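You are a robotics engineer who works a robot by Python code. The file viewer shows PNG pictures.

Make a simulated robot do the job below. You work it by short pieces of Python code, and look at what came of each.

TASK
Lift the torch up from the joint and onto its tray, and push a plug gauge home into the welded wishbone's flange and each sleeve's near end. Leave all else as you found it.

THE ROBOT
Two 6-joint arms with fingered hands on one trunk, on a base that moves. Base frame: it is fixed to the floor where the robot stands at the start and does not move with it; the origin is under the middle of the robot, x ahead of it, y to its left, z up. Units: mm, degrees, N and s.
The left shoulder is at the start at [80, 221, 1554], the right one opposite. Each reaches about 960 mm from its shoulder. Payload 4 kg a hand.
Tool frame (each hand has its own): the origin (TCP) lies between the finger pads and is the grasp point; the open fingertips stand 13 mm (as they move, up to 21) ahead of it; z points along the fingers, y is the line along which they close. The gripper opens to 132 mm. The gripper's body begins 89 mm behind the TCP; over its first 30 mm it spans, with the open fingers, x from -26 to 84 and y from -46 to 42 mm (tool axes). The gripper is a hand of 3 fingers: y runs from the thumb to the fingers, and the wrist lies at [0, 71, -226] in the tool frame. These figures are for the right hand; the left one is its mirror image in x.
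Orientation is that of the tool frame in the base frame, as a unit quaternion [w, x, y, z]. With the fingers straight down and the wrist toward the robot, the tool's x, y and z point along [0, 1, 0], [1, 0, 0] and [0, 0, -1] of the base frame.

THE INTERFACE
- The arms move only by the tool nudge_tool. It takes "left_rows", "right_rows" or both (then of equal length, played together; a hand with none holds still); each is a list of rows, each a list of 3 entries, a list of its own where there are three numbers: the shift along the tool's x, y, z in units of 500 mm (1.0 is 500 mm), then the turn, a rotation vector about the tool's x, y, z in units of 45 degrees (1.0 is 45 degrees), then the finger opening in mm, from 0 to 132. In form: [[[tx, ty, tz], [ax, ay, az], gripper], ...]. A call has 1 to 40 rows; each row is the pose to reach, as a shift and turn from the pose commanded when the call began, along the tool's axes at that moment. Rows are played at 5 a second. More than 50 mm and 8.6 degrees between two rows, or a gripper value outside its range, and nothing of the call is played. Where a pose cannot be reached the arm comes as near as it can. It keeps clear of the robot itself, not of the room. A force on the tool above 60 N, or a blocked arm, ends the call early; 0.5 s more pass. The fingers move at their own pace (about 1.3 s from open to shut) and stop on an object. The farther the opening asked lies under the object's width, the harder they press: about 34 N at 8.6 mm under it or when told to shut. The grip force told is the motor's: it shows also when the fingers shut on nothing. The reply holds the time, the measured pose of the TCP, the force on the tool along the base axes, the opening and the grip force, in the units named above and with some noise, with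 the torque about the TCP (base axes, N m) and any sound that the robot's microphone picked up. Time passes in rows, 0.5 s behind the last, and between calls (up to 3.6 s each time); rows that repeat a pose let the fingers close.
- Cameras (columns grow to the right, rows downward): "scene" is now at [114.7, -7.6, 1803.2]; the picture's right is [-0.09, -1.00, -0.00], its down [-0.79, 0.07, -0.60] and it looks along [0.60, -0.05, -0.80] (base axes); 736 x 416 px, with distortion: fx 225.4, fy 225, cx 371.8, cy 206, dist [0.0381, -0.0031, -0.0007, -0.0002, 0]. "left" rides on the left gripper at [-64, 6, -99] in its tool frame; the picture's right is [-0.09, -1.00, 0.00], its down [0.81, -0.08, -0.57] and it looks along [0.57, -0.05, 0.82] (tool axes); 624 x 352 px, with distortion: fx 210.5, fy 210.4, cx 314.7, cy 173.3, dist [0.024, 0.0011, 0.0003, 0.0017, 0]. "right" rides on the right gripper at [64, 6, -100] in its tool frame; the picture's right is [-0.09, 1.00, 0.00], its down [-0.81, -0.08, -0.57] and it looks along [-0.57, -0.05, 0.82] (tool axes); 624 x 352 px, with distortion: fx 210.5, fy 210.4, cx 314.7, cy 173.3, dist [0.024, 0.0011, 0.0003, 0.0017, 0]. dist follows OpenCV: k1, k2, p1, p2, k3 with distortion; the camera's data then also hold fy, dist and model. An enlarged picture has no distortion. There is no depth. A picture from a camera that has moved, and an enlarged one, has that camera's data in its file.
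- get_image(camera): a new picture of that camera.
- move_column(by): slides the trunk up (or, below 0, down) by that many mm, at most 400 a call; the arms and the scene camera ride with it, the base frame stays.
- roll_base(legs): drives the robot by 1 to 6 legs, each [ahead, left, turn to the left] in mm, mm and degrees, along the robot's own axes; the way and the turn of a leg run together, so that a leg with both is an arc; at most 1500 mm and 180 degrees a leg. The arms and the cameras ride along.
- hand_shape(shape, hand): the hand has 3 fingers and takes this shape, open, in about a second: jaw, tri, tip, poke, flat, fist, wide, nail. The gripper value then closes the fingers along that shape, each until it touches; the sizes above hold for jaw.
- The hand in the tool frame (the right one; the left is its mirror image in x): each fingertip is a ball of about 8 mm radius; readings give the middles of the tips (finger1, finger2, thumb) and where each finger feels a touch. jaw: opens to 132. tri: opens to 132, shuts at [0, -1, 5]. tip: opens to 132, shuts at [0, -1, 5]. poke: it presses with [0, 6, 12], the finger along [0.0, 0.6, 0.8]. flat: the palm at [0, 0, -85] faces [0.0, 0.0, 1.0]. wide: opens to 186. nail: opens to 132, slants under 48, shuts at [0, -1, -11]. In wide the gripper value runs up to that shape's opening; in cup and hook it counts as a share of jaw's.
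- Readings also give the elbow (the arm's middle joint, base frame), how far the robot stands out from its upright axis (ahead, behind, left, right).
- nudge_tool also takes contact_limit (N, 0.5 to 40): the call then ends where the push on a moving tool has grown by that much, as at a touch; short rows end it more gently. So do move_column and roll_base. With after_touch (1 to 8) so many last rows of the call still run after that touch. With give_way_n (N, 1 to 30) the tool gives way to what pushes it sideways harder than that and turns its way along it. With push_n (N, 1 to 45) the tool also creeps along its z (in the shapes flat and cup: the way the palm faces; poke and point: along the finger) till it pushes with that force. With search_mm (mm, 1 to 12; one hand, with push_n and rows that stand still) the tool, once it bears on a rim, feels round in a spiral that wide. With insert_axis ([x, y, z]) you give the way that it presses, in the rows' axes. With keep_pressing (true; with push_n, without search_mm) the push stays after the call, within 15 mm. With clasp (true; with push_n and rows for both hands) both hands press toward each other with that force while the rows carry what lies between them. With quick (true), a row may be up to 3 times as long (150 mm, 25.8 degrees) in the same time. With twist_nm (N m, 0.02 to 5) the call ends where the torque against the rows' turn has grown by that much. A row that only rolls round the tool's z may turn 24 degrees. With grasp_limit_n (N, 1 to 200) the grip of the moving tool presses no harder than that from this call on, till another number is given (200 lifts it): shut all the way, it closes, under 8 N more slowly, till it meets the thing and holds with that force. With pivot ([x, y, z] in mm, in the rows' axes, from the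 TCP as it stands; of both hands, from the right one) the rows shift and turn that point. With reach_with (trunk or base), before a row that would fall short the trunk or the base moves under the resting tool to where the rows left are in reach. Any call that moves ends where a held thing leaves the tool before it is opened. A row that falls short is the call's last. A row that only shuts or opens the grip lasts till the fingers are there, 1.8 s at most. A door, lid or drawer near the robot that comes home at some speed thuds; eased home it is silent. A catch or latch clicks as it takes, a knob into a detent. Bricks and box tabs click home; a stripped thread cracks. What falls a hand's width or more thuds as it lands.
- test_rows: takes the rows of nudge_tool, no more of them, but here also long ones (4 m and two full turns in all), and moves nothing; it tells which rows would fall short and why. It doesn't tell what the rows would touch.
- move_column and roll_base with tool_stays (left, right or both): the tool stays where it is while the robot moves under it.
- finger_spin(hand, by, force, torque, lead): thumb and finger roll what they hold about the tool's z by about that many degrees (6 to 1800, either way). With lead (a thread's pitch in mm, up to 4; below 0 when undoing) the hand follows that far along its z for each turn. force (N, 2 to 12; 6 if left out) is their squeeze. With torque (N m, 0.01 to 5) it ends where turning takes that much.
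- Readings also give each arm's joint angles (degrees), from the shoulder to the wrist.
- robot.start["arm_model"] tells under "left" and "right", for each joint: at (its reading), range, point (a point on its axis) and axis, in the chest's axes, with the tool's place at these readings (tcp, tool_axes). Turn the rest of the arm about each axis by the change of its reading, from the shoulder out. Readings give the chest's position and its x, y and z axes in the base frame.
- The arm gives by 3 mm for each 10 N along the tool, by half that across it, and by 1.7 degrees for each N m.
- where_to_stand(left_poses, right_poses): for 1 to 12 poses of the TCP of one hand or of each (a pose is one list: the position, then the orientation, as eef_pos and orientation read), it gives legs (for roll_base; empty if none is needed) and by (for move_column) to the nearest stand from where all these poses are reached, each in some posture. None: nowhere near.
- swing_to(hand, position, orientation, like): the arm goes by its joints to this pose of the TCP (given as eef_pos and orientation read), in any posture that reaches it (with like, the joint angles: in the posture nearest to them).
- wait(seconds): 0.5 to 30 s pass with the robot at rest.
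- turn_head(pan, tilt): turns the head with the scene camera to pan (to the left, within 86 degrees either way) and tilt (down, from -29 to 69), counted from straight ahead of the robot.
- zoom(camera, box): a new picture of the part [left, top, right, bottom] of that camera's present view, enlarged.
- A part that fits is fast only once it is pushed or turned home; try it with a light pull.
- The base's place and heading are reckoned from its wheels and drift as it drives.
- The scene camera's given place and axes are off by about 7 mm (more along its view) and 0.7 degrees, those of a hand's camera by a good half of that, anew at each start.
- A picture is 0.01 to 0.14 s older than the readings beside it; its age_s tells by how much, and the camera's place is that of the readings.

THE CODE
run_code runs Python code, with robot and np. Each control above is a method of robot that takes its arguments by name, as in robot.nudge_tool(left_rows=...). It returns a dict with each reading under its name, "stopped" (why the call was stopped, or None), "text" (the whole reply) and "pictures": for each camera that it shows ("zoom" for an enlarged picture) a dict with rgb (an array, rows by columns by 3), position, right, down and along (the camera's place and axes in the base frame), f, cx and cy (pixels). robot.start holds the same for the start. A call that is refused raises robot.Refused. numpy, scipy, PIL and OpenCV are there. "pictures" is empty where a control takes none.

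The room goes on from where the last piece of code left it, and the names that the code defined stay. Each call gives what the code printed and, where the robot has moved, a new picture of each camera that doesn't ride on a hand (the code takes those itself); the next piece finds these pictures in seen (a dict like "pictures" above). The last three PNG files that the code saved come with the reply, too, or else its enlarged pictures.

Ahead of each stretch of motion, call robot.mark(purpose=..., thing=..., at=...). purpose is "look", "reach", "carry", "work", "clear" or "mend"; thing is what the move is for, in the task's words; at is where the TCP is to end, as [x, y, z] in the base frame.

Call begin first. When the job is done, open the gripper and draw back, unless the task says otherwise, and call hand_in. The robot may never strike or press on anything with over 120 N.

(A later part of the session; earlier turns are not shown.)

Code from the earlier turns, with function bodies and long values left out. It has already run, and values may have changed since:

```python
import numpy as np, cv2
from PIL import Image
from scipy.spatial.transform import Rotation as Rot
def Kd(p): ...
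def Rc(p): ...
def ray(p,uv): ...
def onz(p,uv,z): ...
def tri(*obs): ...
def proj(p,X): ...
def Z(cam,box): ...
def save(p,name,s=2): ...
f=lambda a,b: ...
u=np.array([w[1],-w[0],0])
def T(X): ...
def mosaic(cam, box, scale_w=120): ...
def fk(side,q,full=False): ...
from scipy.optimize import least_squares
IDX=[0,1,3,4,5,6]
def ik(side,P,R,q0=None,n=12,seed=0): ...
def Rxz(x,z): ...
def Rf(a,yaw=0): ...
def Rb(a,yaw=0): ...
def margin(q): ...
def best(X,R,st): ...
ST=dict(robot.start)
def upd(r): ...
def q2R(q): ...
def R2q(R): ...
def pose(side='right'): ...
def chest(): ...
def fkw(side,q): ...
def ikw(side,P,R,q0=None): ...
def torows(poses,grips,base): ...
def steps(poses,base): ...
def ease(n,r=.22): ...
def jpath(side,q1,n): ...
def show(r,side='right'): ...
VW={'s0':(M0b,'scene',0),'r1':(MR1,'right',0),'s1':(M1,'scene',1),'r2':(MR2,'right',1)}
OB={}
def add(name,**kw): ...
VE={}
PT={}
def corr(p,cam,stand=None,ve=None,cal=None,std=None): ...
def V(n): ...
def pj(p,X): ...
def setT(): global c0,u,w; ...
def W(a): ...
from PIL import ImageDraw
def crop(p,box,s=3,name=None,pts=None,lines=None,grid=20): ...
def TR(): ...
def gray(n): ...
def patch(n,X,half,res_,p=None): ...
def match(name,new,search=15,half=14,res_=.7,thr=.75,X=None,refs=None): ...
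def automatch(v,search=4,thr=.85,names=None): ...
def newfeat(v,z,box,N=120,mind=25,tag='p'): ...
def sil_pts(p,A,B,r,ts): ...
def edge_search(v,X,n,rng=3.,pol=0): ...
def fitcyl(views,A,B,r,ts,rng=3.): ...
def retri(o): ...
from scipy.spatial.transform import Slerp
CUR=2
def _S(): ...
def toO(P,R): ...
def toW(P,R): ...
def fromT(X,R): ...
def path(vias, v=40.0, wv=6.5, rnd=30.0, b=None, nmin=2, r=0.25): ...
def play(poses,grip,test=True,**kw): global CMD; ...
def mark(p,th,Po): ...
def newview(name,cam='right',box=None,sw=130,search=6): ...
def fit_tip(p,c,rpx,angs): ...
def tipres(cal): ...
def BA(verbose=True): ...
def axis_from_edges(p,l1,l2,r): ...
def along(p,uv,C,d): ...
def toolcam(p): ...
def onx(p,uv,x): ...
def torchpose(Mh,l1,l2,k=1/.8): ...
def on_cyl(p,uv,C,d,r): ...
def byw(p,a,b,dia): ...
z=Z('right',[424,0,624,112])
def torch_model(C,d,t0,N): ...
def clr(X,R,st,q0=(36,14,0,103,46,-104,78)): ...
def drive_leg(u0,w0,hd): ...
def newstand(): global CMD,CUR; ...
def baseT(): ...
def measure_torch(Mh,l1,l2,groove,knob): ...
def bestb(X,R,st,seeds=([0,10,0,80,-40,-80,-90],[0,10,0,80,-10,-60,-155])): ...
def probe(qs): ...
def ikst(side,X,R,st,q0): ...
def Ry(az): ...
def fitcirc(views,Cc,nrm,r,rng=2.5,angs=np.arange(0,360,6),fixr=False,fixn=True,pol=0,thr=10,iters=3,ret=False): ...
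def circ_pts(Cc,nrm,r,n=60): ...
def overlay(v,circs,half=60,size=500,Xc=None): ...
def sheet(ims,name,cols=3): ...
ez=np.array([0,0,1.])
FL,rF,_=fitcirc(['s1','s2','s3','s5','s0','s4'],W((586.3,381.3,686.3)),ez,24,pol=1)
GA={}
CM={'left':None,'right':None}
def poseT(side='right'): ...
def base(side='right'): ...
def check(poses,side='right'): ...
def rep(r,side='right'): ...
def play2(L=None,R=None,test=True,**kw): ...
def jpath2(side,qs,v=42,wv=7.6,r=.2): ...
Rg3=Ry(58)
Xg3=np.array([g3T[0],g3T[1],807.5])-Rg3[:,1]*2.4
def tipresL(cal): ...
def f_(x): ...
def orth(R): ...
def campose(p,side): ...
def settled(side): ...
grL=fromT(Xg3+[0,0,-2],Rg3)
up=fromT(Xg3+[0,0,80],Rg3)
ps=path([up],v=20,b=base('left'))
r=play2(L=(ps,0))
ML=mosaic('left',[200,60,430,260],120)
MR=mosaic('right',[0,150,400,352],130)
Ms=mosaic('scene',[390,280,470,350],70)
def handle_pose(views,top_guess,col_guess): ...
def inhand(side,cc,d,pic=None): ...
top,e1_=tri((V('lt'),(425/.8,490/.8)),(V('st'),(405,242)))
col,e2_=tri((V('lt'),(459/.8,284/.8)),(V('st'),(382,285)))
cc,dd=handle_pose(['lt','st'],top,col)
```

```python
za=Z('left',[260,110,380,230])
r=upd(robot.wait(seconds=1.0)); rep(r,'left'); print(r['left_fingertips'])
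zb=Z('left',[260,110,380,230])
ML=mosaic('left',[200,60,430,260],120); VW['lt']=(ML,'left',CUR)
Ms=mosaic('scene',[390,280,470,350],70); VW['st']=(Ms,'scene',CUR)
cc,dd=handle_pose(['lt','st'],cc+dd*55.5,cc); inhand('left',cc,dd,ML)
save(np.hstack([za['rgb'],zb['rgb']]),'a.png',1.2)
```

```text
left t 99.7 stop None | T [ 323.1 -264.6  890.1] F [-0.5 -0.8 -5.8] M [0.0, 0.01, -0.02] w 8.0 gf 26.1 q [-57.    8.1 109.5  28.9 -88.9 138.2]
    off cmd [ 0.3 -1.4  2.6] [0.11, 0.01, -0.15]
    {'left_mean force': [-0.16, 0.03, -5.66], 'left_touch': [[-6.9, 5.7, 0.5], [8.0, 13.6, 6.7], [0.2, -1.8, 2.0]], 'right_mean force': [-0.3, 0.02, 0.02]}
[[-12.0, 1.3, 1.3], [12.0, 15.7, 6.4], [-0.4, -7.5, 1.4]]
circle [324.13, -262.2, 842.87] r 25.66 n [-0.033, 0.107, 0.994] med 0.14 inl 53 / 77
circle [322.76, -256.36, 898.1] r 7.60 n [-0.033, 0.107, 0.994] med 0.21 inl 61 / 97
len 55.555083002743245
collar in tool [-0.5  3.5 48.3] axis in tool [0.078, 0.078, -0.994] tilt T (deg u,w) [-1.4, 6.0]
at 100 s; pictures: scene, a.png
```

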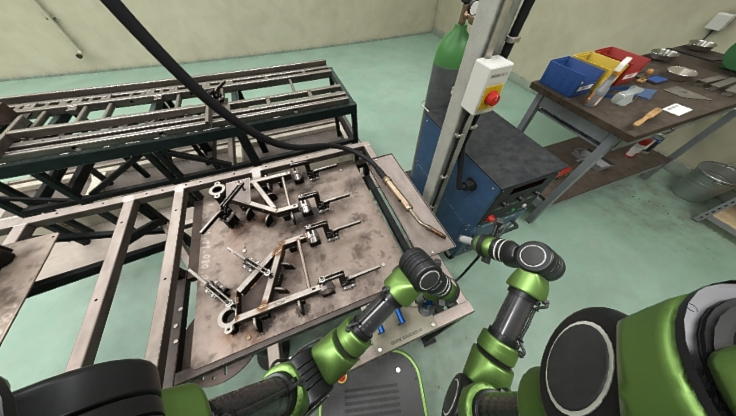

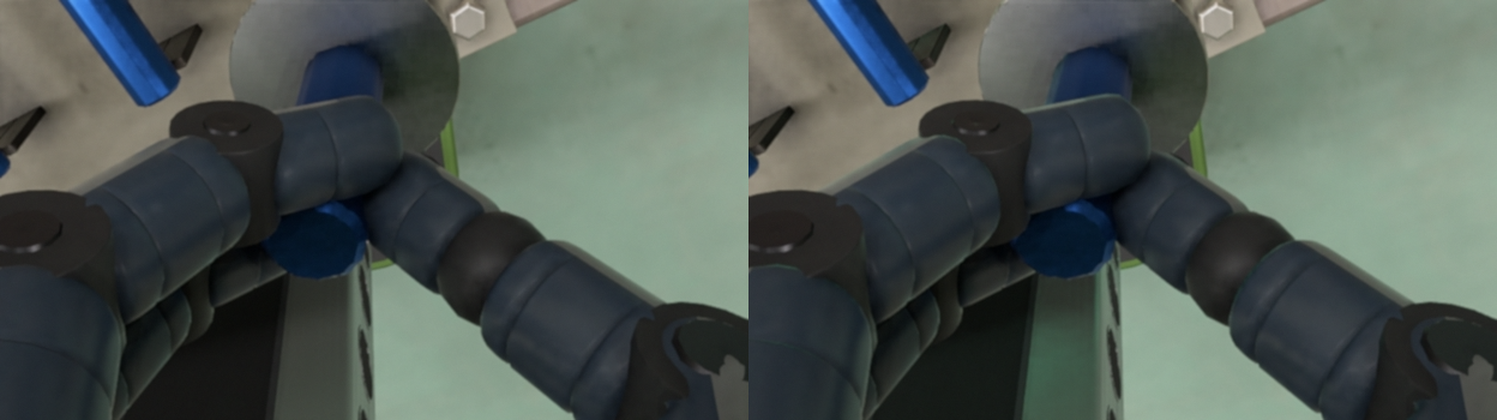

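```python
def rot_between(a,b):
    a=a/np.linalg.norm(a);b=b/np.linalg.norm(b); c=np.cross(a,b); s_=np.linalg.norm(c)
    return Rot.from_rotvec(c/s_*np.arctan2(s_,a@b)).as_matrix() if s_>1e-9 else np.eye(3)
cg=np.array([-0.6,3.6,48.1]); ag=np.array([0.08,0.077,-0.994]); ag/=np.linalg.norm(ag)
def gposeL(Xb,az):
    R=Ry(az)@rot_between(ag,np.array([0,0,-1.])); return fromT(np.array(Xb,float)-R@(cg-ag*40),R)
FT=T(FL); print(FT)
qs=[]; q=np.array(ST['left_joint angles'])
for Xb,az in [((440,-60,825),95),((525,170,825),150),((550,380,785),190),((FT[0]-4,FT[1]+11,FT[2]+24),197),((FT[0],FT[1],FT[2]-35),197)]:
    q,e=ikw('left',*gposeL(Xb,az),q0=q); print(Xb,q[IDX],e); qs.append(q)
hov=gposeL((FT[0]-4,FT[1]+11,FT[2]+24),197)
ps=jpath2('left',qs[:4],v=34,wv=6,r=.25); ps[-1]=hov; check(ps,'left')
for P,R in ps: Pw_,Rw_=toW(P,R); print(T(Pw_+Rw_@(cg-ag*40)),TR().T@Rw_@ag*100)
print(robot.test_rows(left_rows=torows(ps,0,base('left')))['text'])
```

```text
[588.  379.5 686.6]
(440, -60, 825) [-26.5  -6.7 130.8  26.3 -97.6 149.2] 3.8970379900277533e-13
(525, 170, 825) [ 21.  -13.1 136.5  22.6 -94.5 154.7] 6.065365703137817e-13
(550, 380, 785) [ 54.   -4.4 121.1  19.1 -86.1 157.9] 4.350266394250941e-12
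(np.float64(584.027127874443), np.float64(390.52009783436387), np.float64(710.55048043833)) [ 51.4  -2.8 106.6  14.7 -71.2 162.9] 4.068259397354171e-13
(np.float64(588.027127874443), np.float64(379.52009783436387), np.float64(651.55048043833)) [ 49.6  -3.7  97.7  14.8 -61.2 162. ] 2.7953795352255234e-13
rows 32 steps [33.7  6. ] ik err 0.0 min margin 9 [ 51.4  -2.8 106.6  14.7 -71.2 162.9] last [ 51.4  -2.8 106.6  14.7 -71.2 162.9]
[ 329.9 -259.5  800.1] [-2.7 10.4 99.4]
[ 335.7 -250.6  800.9] [-2.7  9.7 99.5]
[ 343.8 -237.9  802.2] [-2.7  8.8 99.6]
[ 353.9 -221.4  804.1] [-2.6  7.7 99.7]
[ 365.8 -201.1  806.5] [-2.5  6.4 99.8]
[ 379.2 -176.8  809.7] [-2.2  4.9 99.9]
[ 394.1 -148.7  813.5] [-1.8  3.4 99.9]
[ 409.6 -118.7  817.3] [ -1.3   2.  100. ]
[424.6 -90.5 820.1] [ -0.7   0.9 100. ]
[439.3 -65.1 821.6] [ -0.1   0.3 100. ]
[454.  -41.4 821.9] [  0.4  -0.1 100. ]
[467.5 -17.4 822.1] [  0.8  -0.3 100. ]
[479.7   7.  822.2] [  1.   -0.3 100. ]
[490.4  31.6 822.4] [  1.2  -0.3 100. ]
[499.7  56.5 822.5] [  1.2  -0.2 100. ]
[507.7  81.7 822.6] [  1.1  -0.  100. ]
[514.3 107.  822.8] [  0.9   0.  100. ]
[519.8 132.6 823. ] [  0.6   0.1 100. ]
[524.4 158.4 823.2] [  0.2   0.1 100. ]
[528.9 184.8 823.3] [ -0.3  -0.  100. ]
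[534.8 213.  822.1] [ -0.8  -0.2 100. ]
[540.4 243.3 819.8] [ -1.1  -0.4 100. ]
[544.6 275.3 816.4] [ -1.3  -0.6 100. ]
[547.  308.  811.8] [ -1.4  -0.7 100. ]
[547.7 340.4 805.3] [ -1.2  -0.8 100. ]
[548.1 369.2 795.2] [ -0.7  -0.5 100. ]
[553.9 383.3 775.2] [  0.4   0.4 100. ]
[563.1 389.8 755.4] [  0.4   0.5 100. ]
[571.3 392.8 738.7] [  0.2   0.4 100. ]
[577.5 393.  725.5] [  0.1   0.2 100. ]
[581.7 391.8 716.1] [  0.    0.1 100. ]
[584.  390.5 710.6] [  0.   0. 100.]
every row is in reach
left fingertips at the last pose, as now bent (base frame): [[1475.0, 147.0, 796.0], [1452.0, 131.0, 794.0], [1479.0, 131.0, 795.0]]
at 100 s; pictures: scene
```

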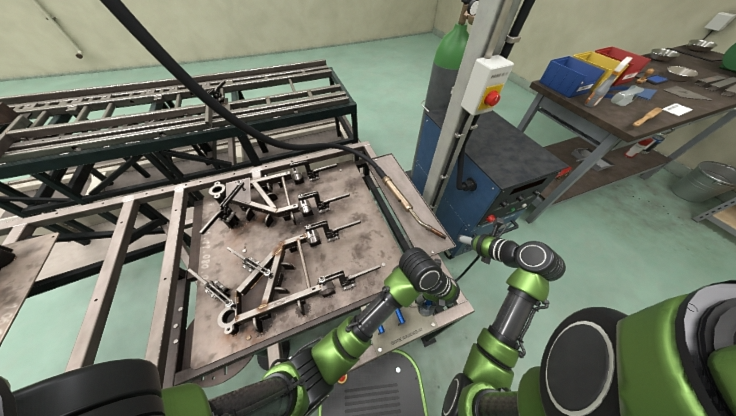

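```python
q1,e=ikw('left',*gposeL((352,-222,820),64)); print(q1,e)
ps=jpath2('left',[q1]+qs[:4],v=34,wv=6,r=.25); ps[-1]=hov; check(ps,'left')
print([T(toW(P,R)[0]+toW(P,R)[1]@(cg-ag*40)).round().tolist() for P,R in ps[:9]])
mark('carry','plug gauge',hov[0])
r=play2(L=(ps,0)); print(r['left_fingertips'],settled('left')[0],T(toW(*hov)[0]))
ML=mosaic('left',[100,0,530,260],130); save(ML,'a.png',.7); VW['lt']=(ML,'left',CUR)
Ms=mosaic('scene',[190,280,270,360],70); save(Ms,'c.png',1); VW['st']=(Ms,'scene',CUR)
```

```text
[-51.8   9.1   0.  111.7  28.6 -96.9 143.4] 3.1143905305354267e-13
rows 33 steps [33.   5.8] ik err 0.0 min margin 9 [ 51.4  -2.8 106.6  14.7 -71.2 162.9] last [ 51.4  -2.8 106.6  14.7 -71.2 162.9]
[[329.0, -260.0, 802.0], [333.0, -251.0, 804.0], [339.0, -238.0, 808.0], [351.0, -224.0, 814.0], [369.0, -216.0, 820.0], [386.0, -198.0, 823.0], [401.0, -172.0, 824.0], [413.0, -142.0, 823.0], [423.0, -111.0, 822.0]]
left t 107.9 stop None | T [588.7 396.  797.9] F [-0.7  0.3 -6.6] M [0.04, -0.03, 0.0] w 7.0 gf 25.7 q [ 51.7  -3.4 107.7  14.7 -71.5 162.8]
    off cmd [-1.3  0.2 -0.2] [-0.02, 0.14, 0.22]
    {'left_touch': [[-7.6, 5.6, 3.2], [8.4, 12.4, 4.8], [0.2, -2.4, 1.8]]}
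[[-11.3, 3.5, 2.7], [12.0, 15.7, 6.4], [-0.4, -7.5, 1.4]] [589.1 395.  798.7] [590.1 395.7 798.1]
at 108 s; pictures: scene, a.png, c.png
```

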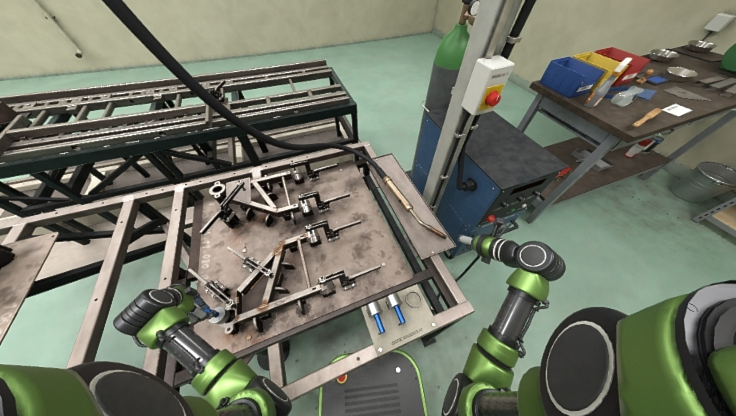

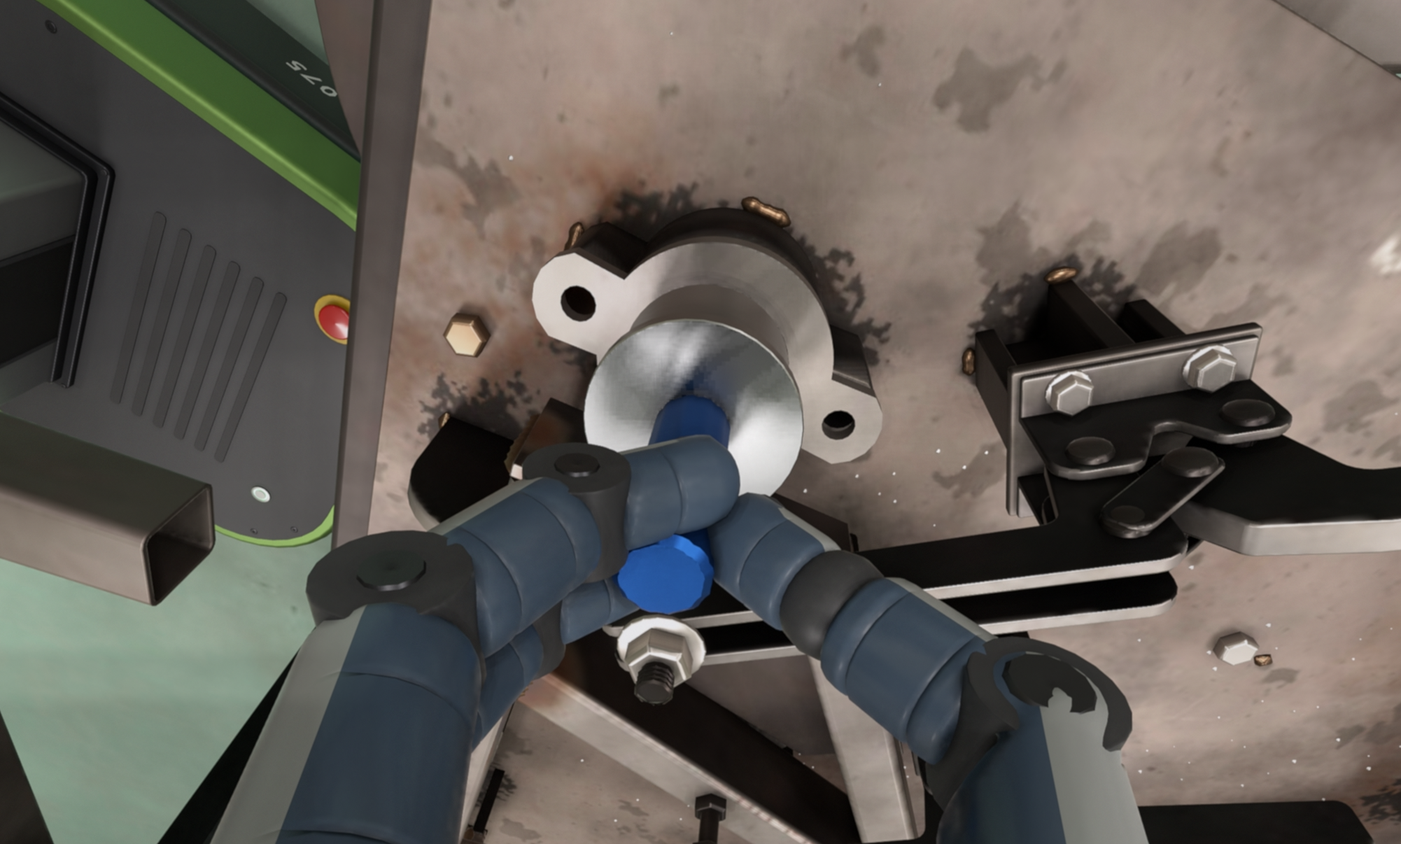

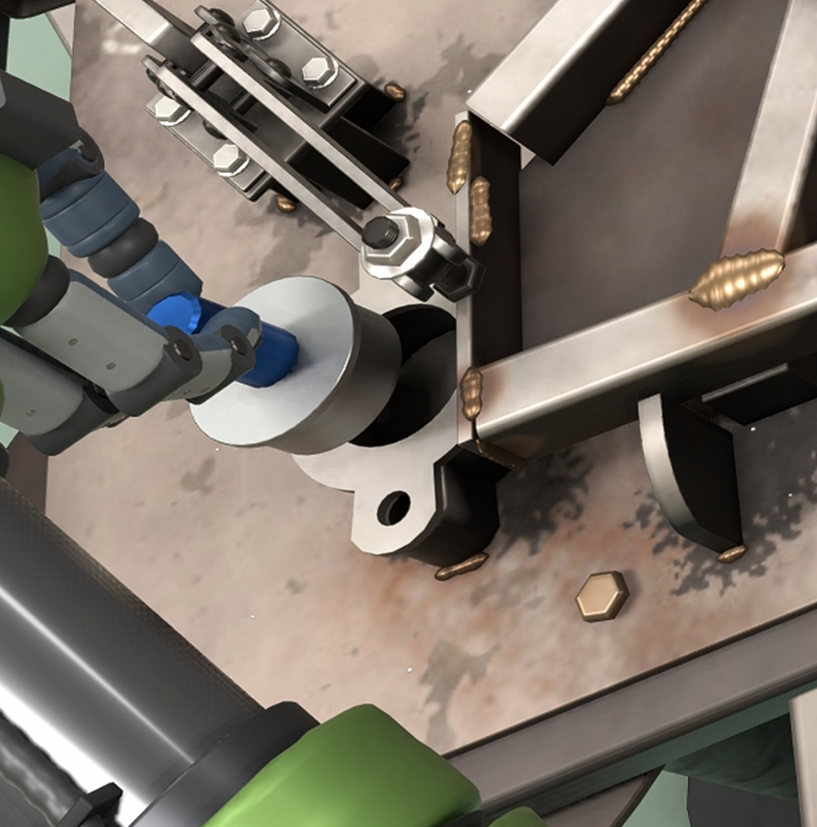

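```python
def resect(v,search=4,thr=.85,sig=(.15,1.5)):
    VE[v]=np.zeros(6); obs=[]
    for it in range(2):
        obs=[]
        for n in PT:
            if n.startswith(('t_','clamp','g3')) or n not in OB: continue
            m=match(n,v,search=search if it==0 else 2,thr=thr,refs=[a for a in OB[n] if a!=v])
            if m: obs.append((PT[n],m[0]))
        if not obs: print(v,'no matches'); return
        X=np.array([o[0] for o in obs]); uv=np.array([o[1] for o in obs])
        def f_(x):
            p=corr(*VW[v],x); d=np.linalg.norm(X-p['position'],axis=1)
            return np.r_[((pj(p,X)-uv)/p['f']*d[:,None]/.3).ravel(),x[:3]/sig[0],x[3:]/sig[1]]
        s_=least_squares(f_,VE[v],loss='soft_l1'); VE[v]=s_.x
    print(v,'n',len(obs),'ve',np.round(s_.x,2).tolist(),'rms mm %.2f'%(np.sqrt((s_.fun[:-6]**2).mean())*.3))
resect('lt',sig=(.3,2.5)); resect('st')
top,e1_=tri((V('lt'),(664/.7,574/.7)),(V('st'),(172,314))); col,e2_=tri((V('lt'),(693/.7,420/.7)),(V('st'),(274,360))); print(T(top),e1_,T(col),e2_)
cc,dd=handle_pose(['lt','st'],top,col)
def fit_gauge(views,cc,dd,angs=np.arange(0,360,5),rng=1.2,show=None,wtop=True):
    # joint fit of collar rim (back face), head outline, handle outline and handle end
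    for it in range(3):
        e1=np.cross(dd,[.1,.3,.9] if abs(dd[2])<.7 else [1,0,0.]); e1/=np.linalg.norm(e1); e2=np.cross(dd,e1); obs=[]
        for v in views:
            p=V(v)
            circs=[(0,25.66)]+([(55.9,7.6)] if wtop else [])
            for t,rr in circs:
                if (p['position']-cc-dd*t)@dd<5: continue
                for a in np.radians(angs):
                    n=np.cos(a)*e1+np.sin(a)*e2; e=edge_search(v,cc+dd*t+rr*n,n,rng)
                    if e and e[1]>10: obs.append((0,t,rr,*ray(p,e[0])))
            for t0,t1,rr in [(-35,-8,22.95),(3,52,8.85)]:
                for X,n in sil_pts(p,cc+dd*t0,cc+dd*t1,rr,np.linspace(0,1,25)):
                    e=edge_search(v,X,n,rng)
                    if e and e[1]>10: obs.append((1,0,rr,*ray(p,e[0])))
        K=np.array([o[0] for o in obs]);Tt=np.array([o[1] for o in obs]);Rr=np.array([o[2] for o in obs]);O=np.array([o[3] for o in obs]);Dv=np.array([o[4] for o in obs])
        def f_(x):
            c=cc+x[:3]; n=dd+x[3]*e1+x[4]*e2; n=n/np.linalg.norm(n); Cc=c+Tt[:,None]*n
            P=O+Dv*(((Cc-O)@n)/(Dv@n))[:,None]; rr=np.linalg.norm(P-Cc,axis=1); rd=(P-Cc)/rr[:,None]; m=np.cross(Dv,np.cross(n,rd)); m/=np.linalg.norm(m,axis=1)[:,None]
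            a=(rr-Rr)*np.abs((m*rd).sum(1)); nn=np.cross(Dv,n); nn/=np.linalg.norm(nn,axis=1)[:,None]; b=np.abs(((O-c)*nn).sum(1))-Rr
            return np.where(K==0,a,b)
        s_=least_squares(f_,np.zeros(5),loss='cauchy',f_scale=.15,x_scale=[1,1,1,.02,.02]); x=s_.x; cc=cc+x[:3]; dd=dd+x[3]*e1+x[4]*e2; dd/=np.linalg.norm(dd); rng=max(.7,rng*.7)
    print('gauge collar',np.round(T(cc),2).tolist(),'axis',np.round(np.degrees(np.arcsin(TR().T@dd)),2).tolist(),'nose',np.round(T(cc-dd*40),2).tolist(),'inl',int((np.abs(s_.fun)<.25).sum()),'/',len(obs))
    return cc,dd
cc,dd=fit_gauge(['lt','st'],cc,dd); cg,ag=inhand('left',cc,dd,ML)
sheet([overlay(v,[(cc,dd,25.66),(cc+dd*56,dd,7.6),(cc-dd*37.5,dd,23),(FL,ez,23.35)],half=60,size=700) for v in ['lt','st']],'a.png',2)
```

```text
lt n 8 ve [0.1, 0.09, -0.27, 0.05, -1.32, -0.76] rms mm 0.20
st n 7 ve [0.03, -0.03, -0.03, -0.12, -0.14, 0.08] rms mm 0.07
[583.7 391.7 804.5] [1.0, 1.0] [583.1 390.6 746. ] [0.5, 0.5]
circle [583.18, 390.22, 748.55] r 25.66 n [0.011, 0.019, 1.0] med 0.19 inl 68 / 96
circle [582.88, 390.79, 804.84] r 7.60 n [0.011, 0.019, 1.0] med 0.18 inl 73 / 102
len 56.290556311630134
gauge collar [583.13, 390.0, 748.99] axis [-0.47, 0.91, 88.97] nose [583.46, 389.36, 709.0] inl 210 / 340
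collar in tool [-0.9  3.3 50.2] axis in tool [0.06, 0.08, -0.995] tilt T (deg u,w) [-0.5, 0.9]
at 108 s; pictures: a.png
```

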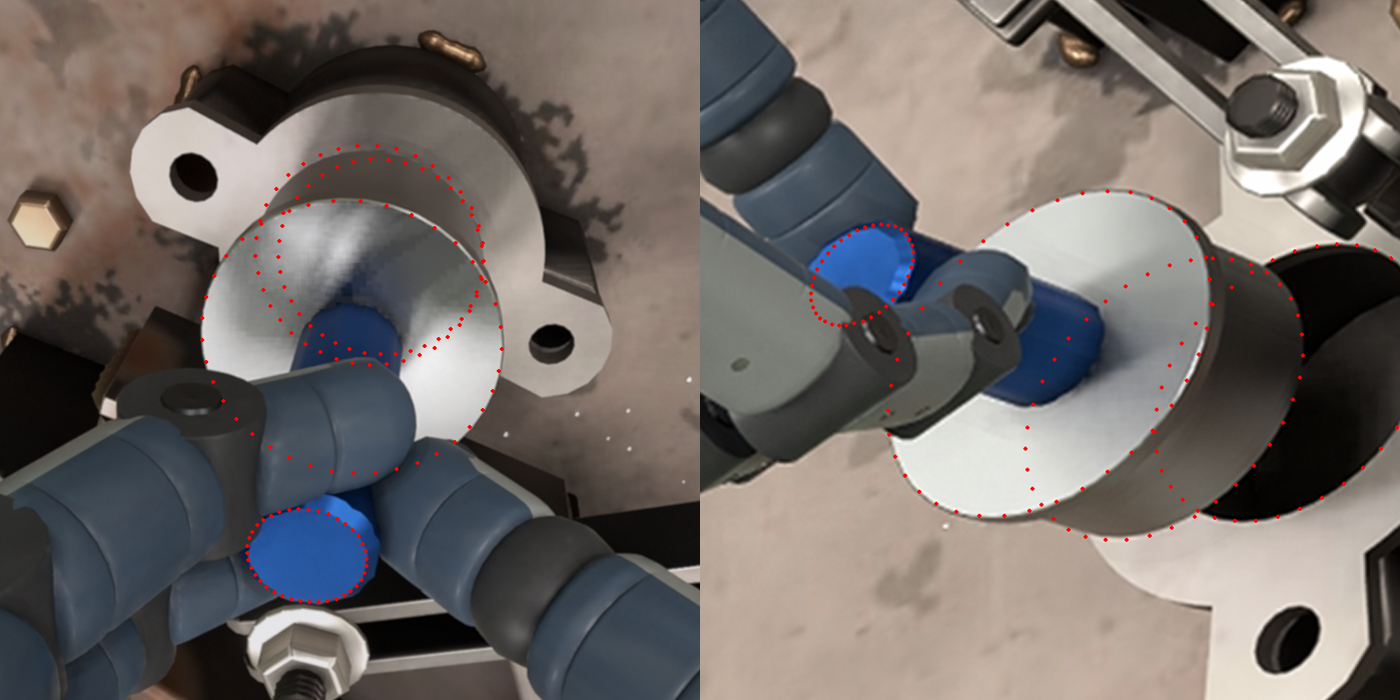

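```python
def shifted(side,cc,dd,nose_t,axis_t):
    # command that takes the held gauge (collar cc, axis dd, world) to nose_t/axis_t (world)
    Pc,Rcm=toW(*base(side)); Rd=rot_between(dd,axis_t); nose=cc-dd*40
    return toO(nose_t+Rd@(Pc-nose),Rd@Rcm)
v1=shifted('left',cc,dd,W((585.5,386,698)),ez); v2=shifted('left',cc,dd,FL+[0,0,4],ez)
ps=path([v1,v2],v=7,rnd=4,b=base('left')); check(ps,'left')
mark('carry','plug gauge',v2[0])
r=play2(L=(ps,0))
ML=mosaic('left',[100,0,530,260],130); VW['lt']=(ML,'left',CUR)
Ms=mosaic('scene',[190,280,270,360],70); VW['st']=(Ms,'scene',CUR)
resect('lt',sig=(.3,2.5)); resect('st')
cc,dd=fit_gauge(['lt','st'],FL+[0,0,44],ez,rng=2); inhand('left',cc,dd,ML); print('flange',T(FL))
sheet([overlay(v,[(cc,dd,25.66),(cc+dd*56,dd,7.6),(cc-dd*37.5,dd,23)],half=60,size=700) for v in ['lt','st']],'a.png',2)
```

```text
rows 4 steps [6.9 0.5] ik err 0.0 min margin 7 [ 48.7  -3.7 104.8  12.4 -67.8 164.7] last [ 48.7  -3.7 104.8  12.4 -67.8 164.7]
left t 109.3 stop None | T [595.9 384.9 779.7] F [-0.5  0.2 -5.2] M [0.03, -0.04, -0.01] w 6.7 gf 25.5 q [ 49.2  -4.  105.3  12.9 -67.9 164.5]
    off cmd [ 0.5  0.4 -0. ] [-0.23, 0.06, 0.18]
    {'left_touch': [[-6.5, 6.2, 2.8], [7.9, 11.8, 4.4], [0.2, -1.9, 3.2]]}
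lt n 7 ve [0.17, 0.09, -0.13, 0.61, 0.48, -0.19] rms mm 0.22
st n 5 ve [0.03, -0.03, -0.03, -0.1, -0.07, 0.05] rms mm 0.07
gauge collar [588.67, 379.16, 730.58] axis [0.61, 0.05, 89.39] nose [588.24, 379.12, 690.59] inl 201 / 359
collar in tool [ 0.5  2.7 49.9] axis in tool [0.068, 0.071, -0.995] tilt T (deg u,w) [0.6, 0.0]
flange [588.  379.5 686.6]
at 109 s; pictures: scene, a.png
```

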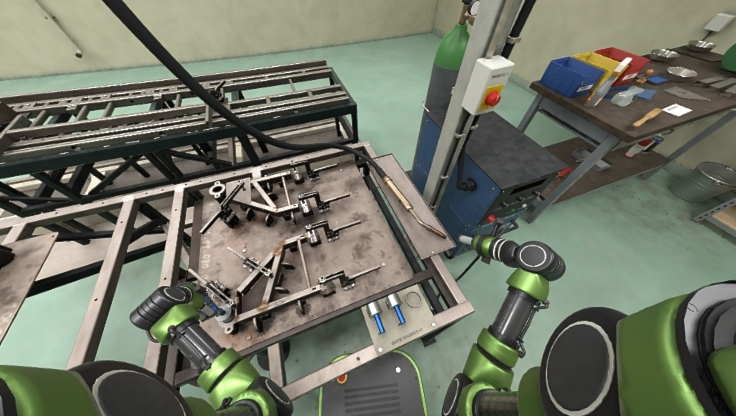

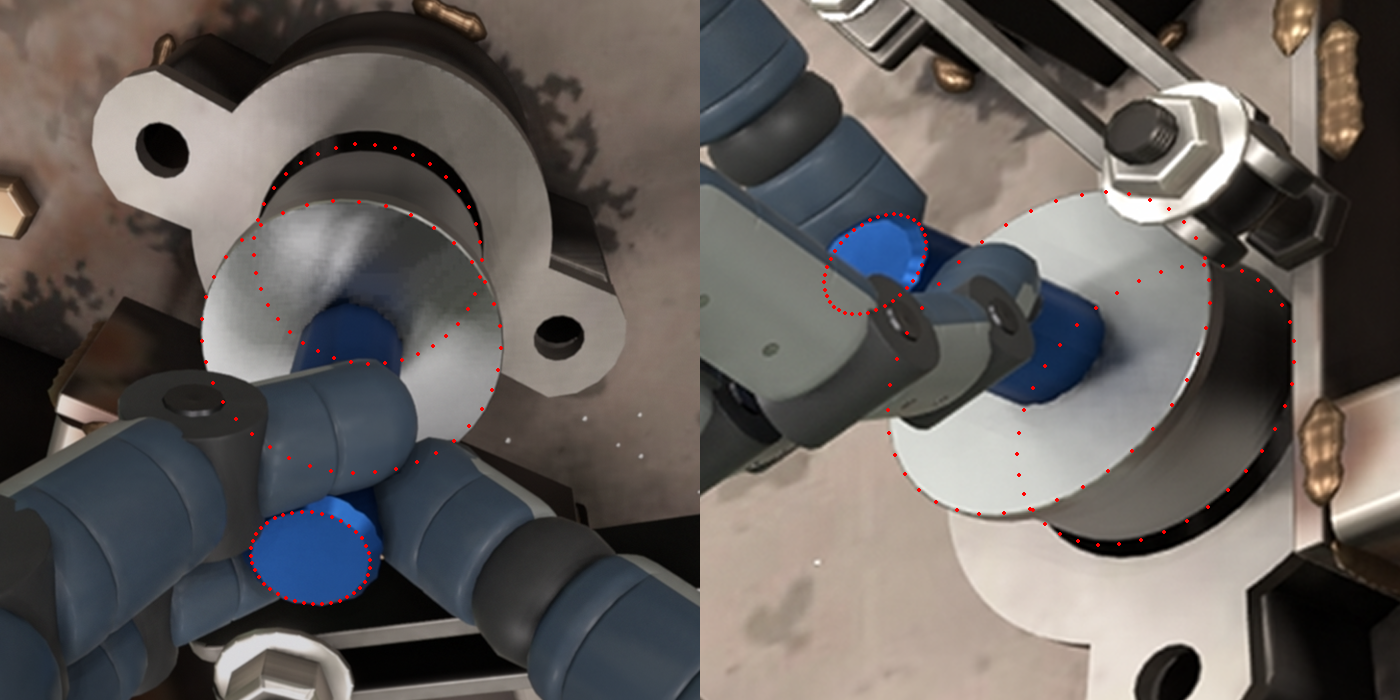

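```python
v1=shifted('left',cc,dd,FL+[0,0,0],ez); v2=shifted('left',cc,dd,FL+[0,0,-41],ez)
ps=[v1]+[(v1[0]+(v2[0]-v1[0])*s_,v1[1]) for s_ in np.arange(1,11)/10]; check(ps,'left')
mark('work','plug gauge',v2[0])
r=play2(L=(ps,0),contact_limit=15); print(r['left_fingertips'])
ML=mosaic('left',[100,0,530,260],130); VW['lt']=(ML,'left',CUR)
Ms=mosaic('scene',[190,280,270,360],70); VW['st']=(Ms,'scene',CUR)
resect('lt',sig=(.3,2.5)); resect('st')
Pw,Rw=toW(*campose(ML,'left')); guess=Pw+Rw@np.array([0.3,2.8,49.9]); print(T(guess))
cc,dd=fit_gauge(['lt','st'],guess,ez,rng=2); inhand('left',cc,dd,ML)
sheet([overlay(v,[(cc,dd,25.66),(cc+dd*56,dd,7.6)],half=60,size=700) for v in ['lt','st']],'a.png',2)
```

```text
rows 11 steps [4.1 0.6] ik err 0.0 min margin 8 [ 49.   -4.2 104.6  13.  -66.6 164.1] last [ 49.   -4.3  97.9  13.8 -60.  162.3]
left t 112.0 stop None | T [593.5 383.9 740.6] F [-1.2 -3.4  8.3] M [0.07, 0.06, 0.0] w 6.8 gf 25.8 q [ 49.3  -4.4  98.8  14.  -60.9 162.5]
    off cmd [-0.7 -1.   5.9] [-0.13, -0.08, 0.21]
    {'left_touch': [[-7.4, 4.9, 4.6], [8.4, 12.6, 5.1], [-0.5, -1.9, 2.4]]}
[[-11.8, 3.4, 1.8], [12.0, 15.7, 6.4], [-0.4, -7.5, 1.4]]
lt n 6 ve [0.08, 0.13, -0.19, 0.47, -1.27, -0.8] rms mm 0.14
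st n 5 ve [0.03, -0.03, -0.03, -0.07, -0.07, 0.1] rms mm 0.08
[588.6 377.3 691.7]
gauge collar [587.68, 379.28, 691.66] axis [0.39, -1.44, 88.51] nose [587.4, 380.28, 651.68] inl 186 / 331
collar in tool [-1.9  3.1 49.8] axis in tool [0.091, 0.072, -0.993] tilt T (deg u,w) [0.4, -1.4]
at 112 s; pictures: scene, a.png
```

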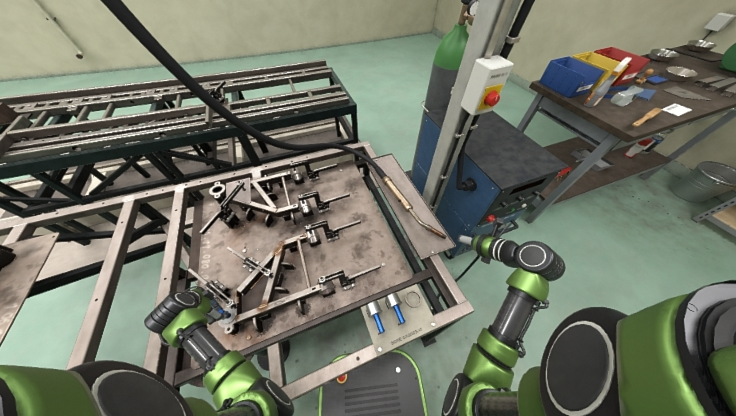

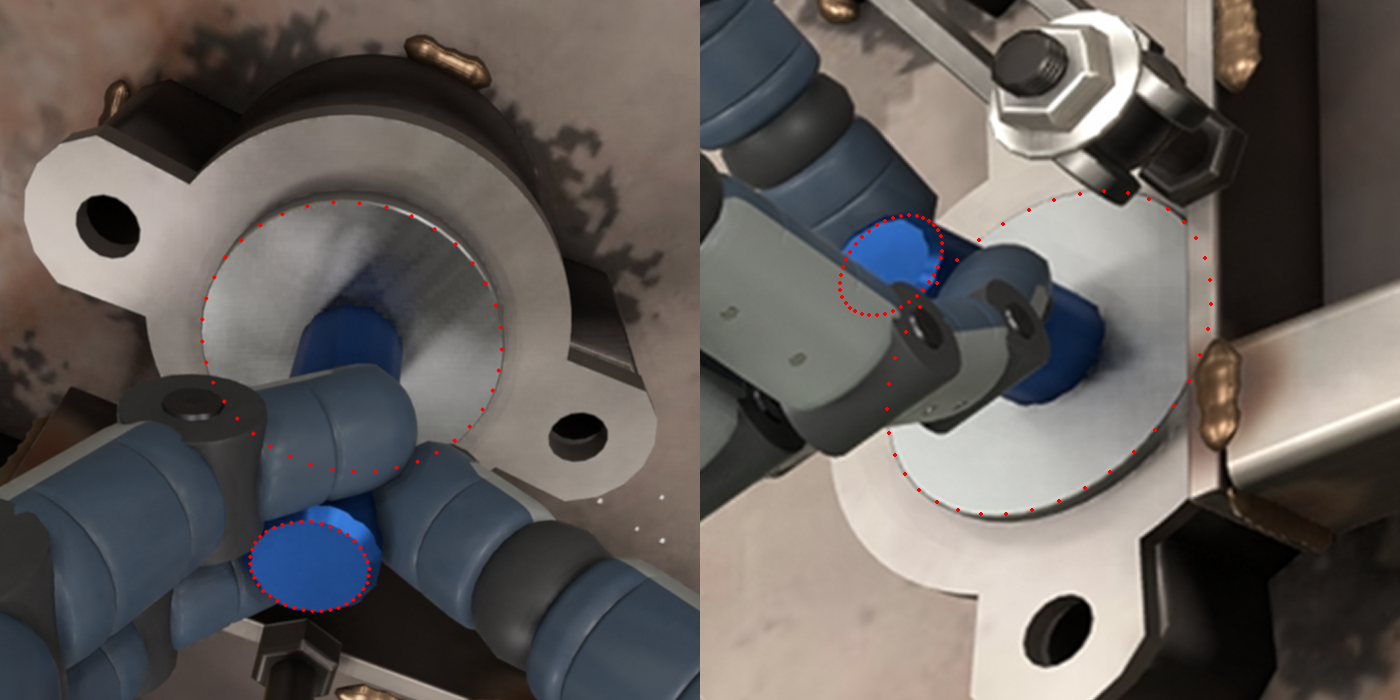

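```python
Pc,Rcm=base('left'); ay=Rcm[:,1]*[1,1,0]
a1=(Pc+[0,0,5]+ay*1,Rcm); a2=(Pc+[0,0,6]+ay*4,Rcm); a3=(Pc+[0,0,20]+ay*4,Rcm); a4=(Pc+[0,0,42]+ay*5,Rcm)
mark('clear','plug gauge',a4[0])
ps=[a1,a2,a2,a3,a4]
# park pose of the left hand, high and to the left
qa,e=ikw('left',a4[0]+[0,0,45],a4[1]); print(qa,e)
qpark=np.array([80,-8,0,128,14,-62,140.]); Pp,Rp,pts=fkw('left',qpark); print(T(toW(Pp,Rp)[0]),[T(toW(a,Rp)[0]) for a in pts[3:6]])
r=play2(L=(ps,[22,30,30,30,30])); print(r['left_fingertips'])
ML=mosaic('left',[100,0,530,260],130); VW['lt']=(ML,'left',CUR)
Ms=mosaic('scene',[190,280,270,360],70); VW['st']=(Ms,'scene',CUR)
resect('lt',sig=(.3,2.5)); resect('st')
cc,dd=fit_gauge(['lt','st'],FL+[0,0,5],ez,rng=1.5)
sheet([overlay(v,[(cc,dd,25.66),(cc+dd*56,dd,7.6)],half=60,size=700) for v in ['lt','st']],'a.png',2)
```

```text
[ 49.2  -3.7   0.  111.8  12.5 -74.2 165.7] 2.8982653709195864e-13
[437.4 597.8 938.1] [array([232.2, 178.1, 980.7]), array([ 282.6,  280.1, 1002.6]), array([ 371.5,  460.7, 1119.1])]
left t 113.9 stop None | T [588.4 382.8 777.3] F [-0.   0.6  0.2] M [0.01, -0.0, 0.0] w 30.2 gf 0.1 q [ 49.9  -5.1 105.9  13.7 -67.3 163.6]
    off cmd [-1.  -0.6  0.6] [-0.32, 0.09, 0.2]
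[[-12.6, 23.1, 5.7], [12.2, 22.6, 5.6], [0.3, -24.3, 4.4]]
lt n 7 ve [0.13, 0.08, -0.04, 0.33, -0.36, 0.05] rms mm 0.20
st n 7 ve [0.03, -0.03, -0.04, -0.11, -0.15, 0.08] rms mm 0.07
gauge collar [587.47, 379.55, 692.11] axis [0.28, -0.9, 89.06] nose [587.28, 380.18, 652.11] inl 246 / 373
at 114 s; pictures: scene, a.png
```

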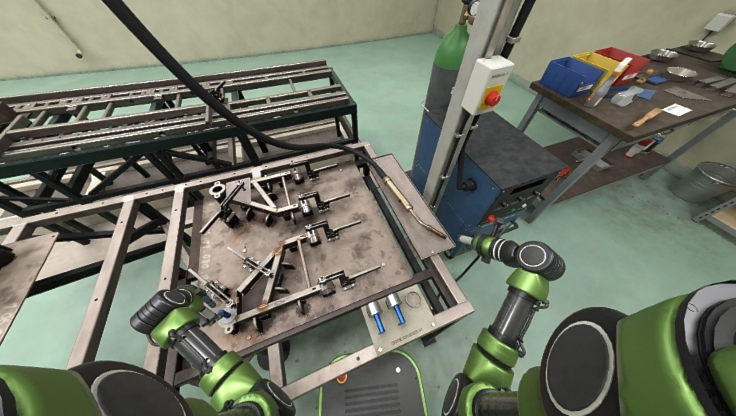

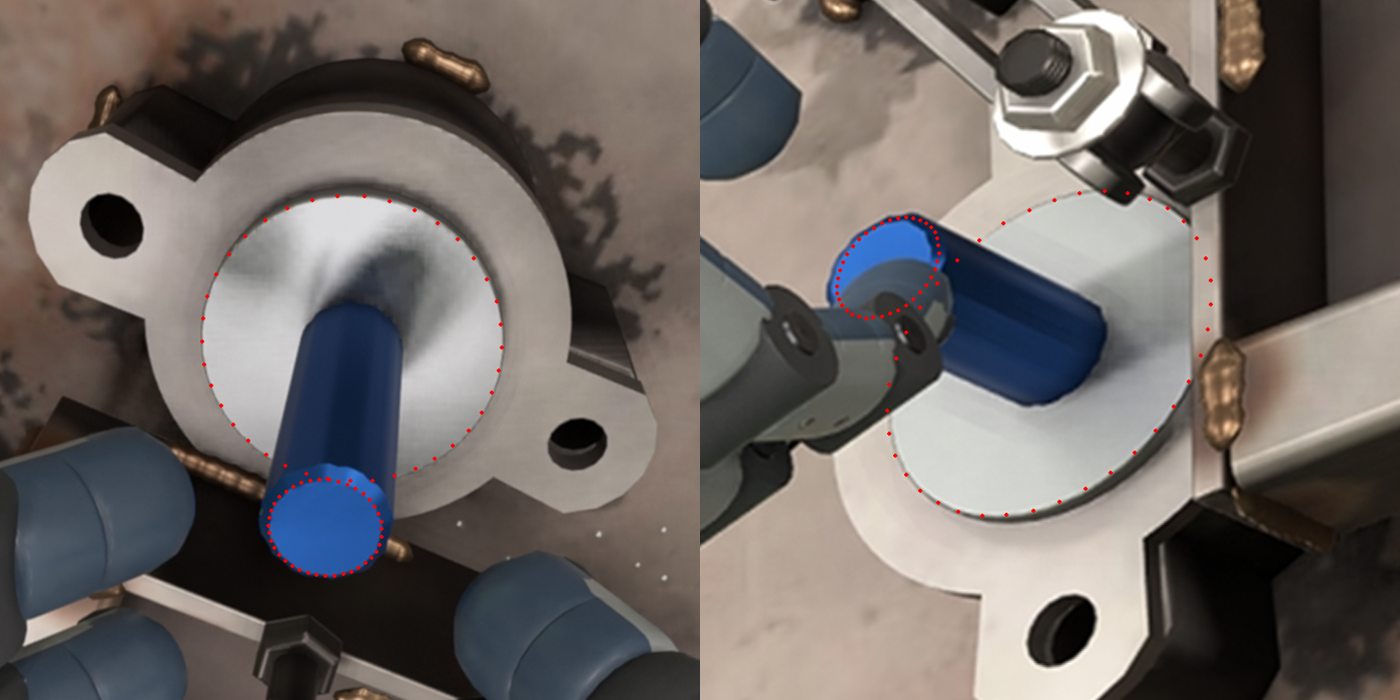

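```python
from scipy.ndimage import map_coordinates
def profile(v,X0,dirn,ss,off=[0]):
    p=V(v); g=gray(v); out=[]
    for o in off:
        uv=pj(p,X0+o+np.outer(ss,dirn)); out.append(map_coordinates(g,[uv[:,1],uv[:,0]],order=1))
    return np.mean(out,0)
import matplotlib; matplotlib.use('Agg'); import matplotlib.pyplot as plt
fig,ax=plt.subplots(2,1,figsize=(12,8)); ss=np.linspace(-3,10,131)
for v in ['r2','r6','s5','s1','r1']:
    c=GA['g2'][2]; o=V(v)['position']-c; o-=u*(o@u); o/=np.linalg.norm(o)
    ax[0].plot(ss,profile(v,c+o*25.66,u,ss),label=v)
ax[0].legend(); ax[0].grid(); ax[0].set_xticks(range(-3,11))
for v in ['lt','st']:
    o=V(v)['position']-cc; o[2]=0; o/=np.linalg.norm(o)
    for da in ([-25,0,25] if v=='lt' else [-50,-35]):
        o2=Rot.from_euler('z',da,degrees=True).apply(o); ax[1].plot(ss,profile(v,cc+o2*25.66,-ez,ss),label=v+str(da))
ax[1].legend(); ax[1].grid(); ax[1].set_xticks(range(-3,11)); plt.savefig('a.png',dpi=90)
z=Z('left',[270,70,370,150]); save(z,'b.png',2)
```

```text
Traceback (most recent call last):
  File "code86", line 8, in <module>
    import matplotlib; matplotlib.use('Agg'); import matplotlib.pyplot as plt
    ^^^^^^^^^^^^^^^^^
ModuleNotFoundError: No module named 'matplotlib'
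at 114 s; pictures: none, as the robot has not moved
```

```python
def unroll(v,c,ax_,r,t0=-3,t1=10,span=70,pxmm=22):
    p=V(v); o=p['position']-c; o-=ax_*(o@ax_); o/=np.linalg.norm(o); n=np.cross(ax_,o)
    a=np.radians(np.linspace(-span,span,480)); ts=np.arange(t0,t1,1/pxmm)
    Q=c+r*(np.cos(a)[None,:,None]*o+np.sin(a)[None,:,None]*n)+ts[:,None,None]*ax_
    uv=pj(p,Q.reshape(-1,3)).astype(np.float32).reshape(len(ts),len(a),2)
    im=Image.fromarray(cv2.remap(VW[v][0]['rgb'],uv[...,0],uv[...,1],cv2.INTER_CUBIC)); d=ImageDraw.Draw(im)
    for t in range(t0,t1): y=(t-t0)*pxmm; d.line([(0,y),(14,y)],fill='red'); d.line([(233,y),(247,y)],fill='red'); d.text((16,y-5),str(t),fill='yellow')
    d.text((300,2),v,fill='yellow'); return im
ims=[unroll(v,GA['g2'][2],u,25.66) for v in ['r2','s5','r1']]+[unroll(v,cc,-dd,25.66) for v in ['lt','st']]+[unroll('l1',GA['g2'][2],u,25.66)]
im=Image.new('RGB',(1440,2*ims[0].height+4))
for i,a in enumerate(ims): im.paste(a,((i%3)*480,(i//3)*(a.height+4)))
im.save('a.png')
```

```text
at 114 s; pictures: a.png
```

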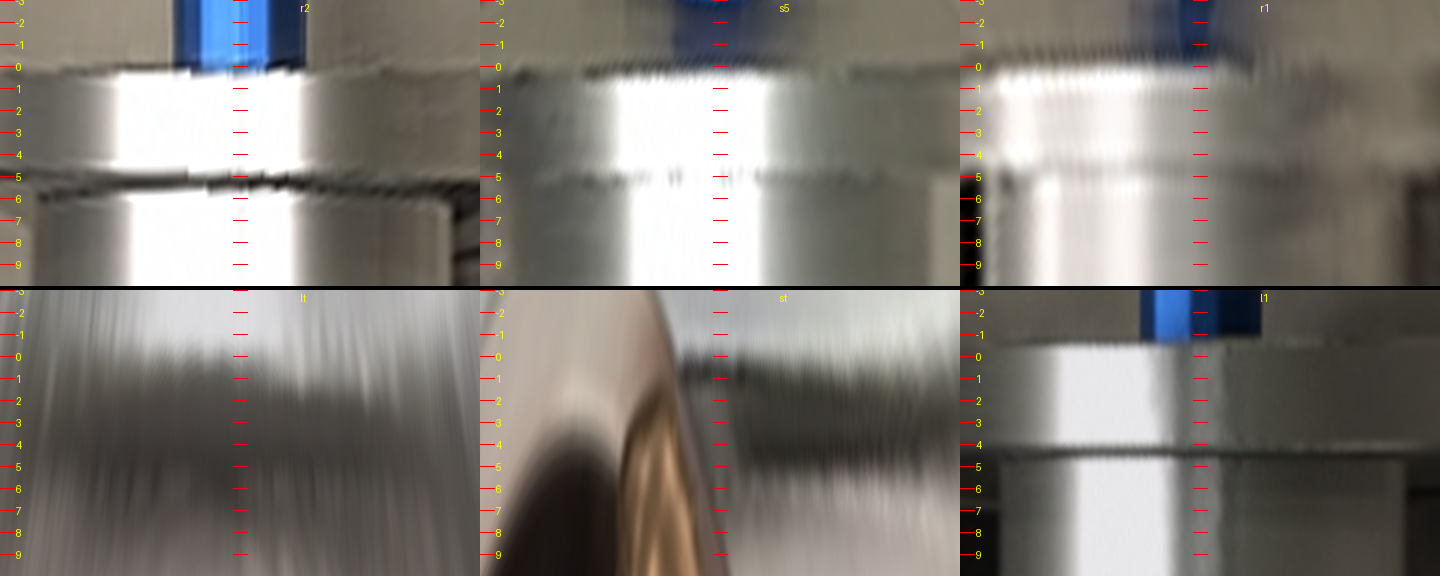

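```python
def resample(ps,b,n):
    # stretch a list of poses to n rows
    al=[b]+list(ps); t=np.linspace(0,len(ps),n+1)[1:]; sl=Slerp(np.arange(len(al)),Rot.from_matrix([a[1] for a in al])); Pm=np.array([a[0] for a in al])
    return [(np.array([np.interp(x,np.arange(len(al)),Pm[:,k_]) for k_ in range(3)]),sl(x).as_matrix()) for x in t]
def grasp_h(col,a,back=23.5,zin=3.5):
    R=Rf(a); return T(col)+np.array([-back,0,0])-R[:,2]*zin,R
CM['right']=None
Xg,Rg=grasp_h(GA['g1'][2],4); print(Xg)
preR=fromT(Xg+[-3,0,52],Rf(8))
pr=path([fromT(np.array((380,-250,880.)),Rf(22,-18)),preR],v=40,rnd=60,b=base('right')); check(pr)
qa,e=ikw('left',base('left')[0]+[0,0,50],base('left')[1]); qa[0]+=3
pl=jpath2('left',[qa,qpark]); check(pl,'left')
n=max(len(pl),len(pr)); pl=resample(pl,base('left'),n); pr=resample(pr,base('right'),n)
print([T(toW(*a)[0]).round().tolist() for a in pl[:6]])
mark('reach','plug gauge',fromT(Xg,Rg)[0])
r=play2(L=(pl,np.linspace(30,60,n)),R=(pr,np.linspace(78,44,n))); print(settled('right')[0],T(toW(*preR)[0]))
MR=mosaic('right',[0,0,624,352],130); VW['r8']=(MR,'right',CUR); save(MR,'a.png',.5)
```

```text
[ 351.9 -112.4  767.6]
rows 13 steps [38.3  5.6] ik err 0.0 min margin 8 [  9.6 -29.9 139.4  41.8 -90.6  83.8] last [-30.1 -26.4 128.9  37.  -85.1 103.5]
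rows 10 steps [39.3  5.3] ik err 0.0 min margin 6 [ 51.3  -3.3 111.3  12.  -74.3 166. ] last [ 80.  -8. 128.  14. -62. 140.]
[[588.0, 386.0, 788.0], [585.0, 393.0, 807.0], [581.0, 407.0, 830.0], [577.0, 427.0, 852.0], [567.0, 450.0, 869.0], [555.0, 473.0, 884.0]]
right hand would fall short: row 5, 6, 7, 8, 9, 10, 11, 12, 13 (row 5: the arm would meet the robot's body; short by 17.0 mm and 2.0 degrees; another posture of the arm reaches the last pose; with reach_with the robot looks for a place from which the rows are in reach)
left fingertips at the last pose, as now bent (base frame): [[1475.0, 405.0, 931.0], [1472.0, 383.0, 923.0], [1517.0, 383.0, 941.0]]
right fingertips at the last pose, as now bent (base frame): [[930.0, -124.0, 816.0], [912.0, -108.0, 812.0], [985.0, -44.0, 815.0]]
Traceback (most recent call last):
  File "code88", line 17, in <module>
    r=play2(L=(pl,np.linspace(30,60,n)),R=(pr,np.linspace(78,44,n))); print(settled('right')[0],T(toW(*preR)[0]))
  File "code71", line 24, in play2
    if 'every row is in reach' not in t: print(t); raise RuntimeError('not in reach')
                                                   ^^^^^^^^^^^^^^^^^^^^^^^^^^^^^^^^^^
RuntimeError: not in reach
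at 114 s; pictures: scene
```

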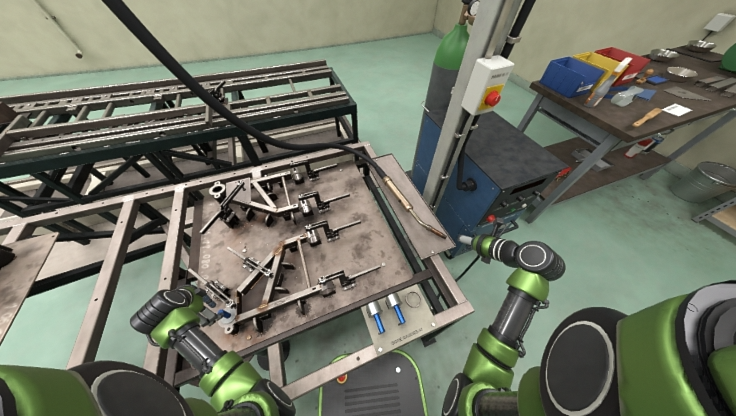

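```python
qpr,e=ikw('right',*preR,q0=[-30,-26,0,129,37,-85,103])
pr=jpath2('right',[np.array([5,-19,0,131,42,-90,92.]),qpr]); pr[-1]=preR; check(pr)
pl=jpath2('left',[qa,qpark])
n=max(len(pl),len(pr)); pl=resample(pl,base('left'),n); pr=resample(pr,base('right'),n)
print([T(toW(*a)[0]).round().tolist() for a in pr])
r=play2(L=(pl,np.linspace(30,60,n)),R=(pr,np.linspace(78,44,n))); print(settled('right')[0],T(toW(*preR)[0]))
MR=mosaic('right',[0,0,624,352],130); VW['r8']=(MR,'right',CUR); save(MR,'a.png',.5)
```

```text
rows 13 steps [39.1  5. ] ik err 0.0 min margin 16 [  3.1 -19.  130.6  41.7 -89.8  92.7] last [-30.1 -26.4 128.9  37.  -85.1 103.5]
[[429.0, -477.0, 931.0], [438.0, -453.0, 924.0], [448.0, -418.0, 913.0], [454.0, -381.0, 903.0], [455.0, -343.0, 893.0], [453.0, -305.0, 883.0], [447.0, -268.0, 874.0], [436.0, -232.0, 864.0], [420.0, -198.0, 853.0], [400.0, -166.0, 842.0], [377.0, -138.0, 831.0], [358.0, -120.0, 823.0], [349.0, -112.0, 820.0]]
left t 117.1 stop None | T [436.3 598.  937.4] F [-0.4 -0.4 -0.1] M [-0.06, -0.0, 0.03] w 59.8 gf 0.1 q [ 80.7  -8.1 128.2  14.6 -62.5 139.4]
    off cmd [-1.   0.5 -1. ] [-0.14, 0.39, 0.12]
right t 117.1 stop None | T [ 347.  -110.1  820.4] F [ 0.1 -0.1  0.4] M [-0.0, -0.01, 0.06] w 43.0 gf 0.1 q [-31.1 -27.1 129.8  36.5 -84.6 104.4]
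    off cmd [-1.9  2.3  0.8] [-0.15, 0.08, -0.07]
[ 346.2 -110.8  820.8] [ 348.9 -112.4  819.6]
at 117 s; pictures: scene, a.png
```

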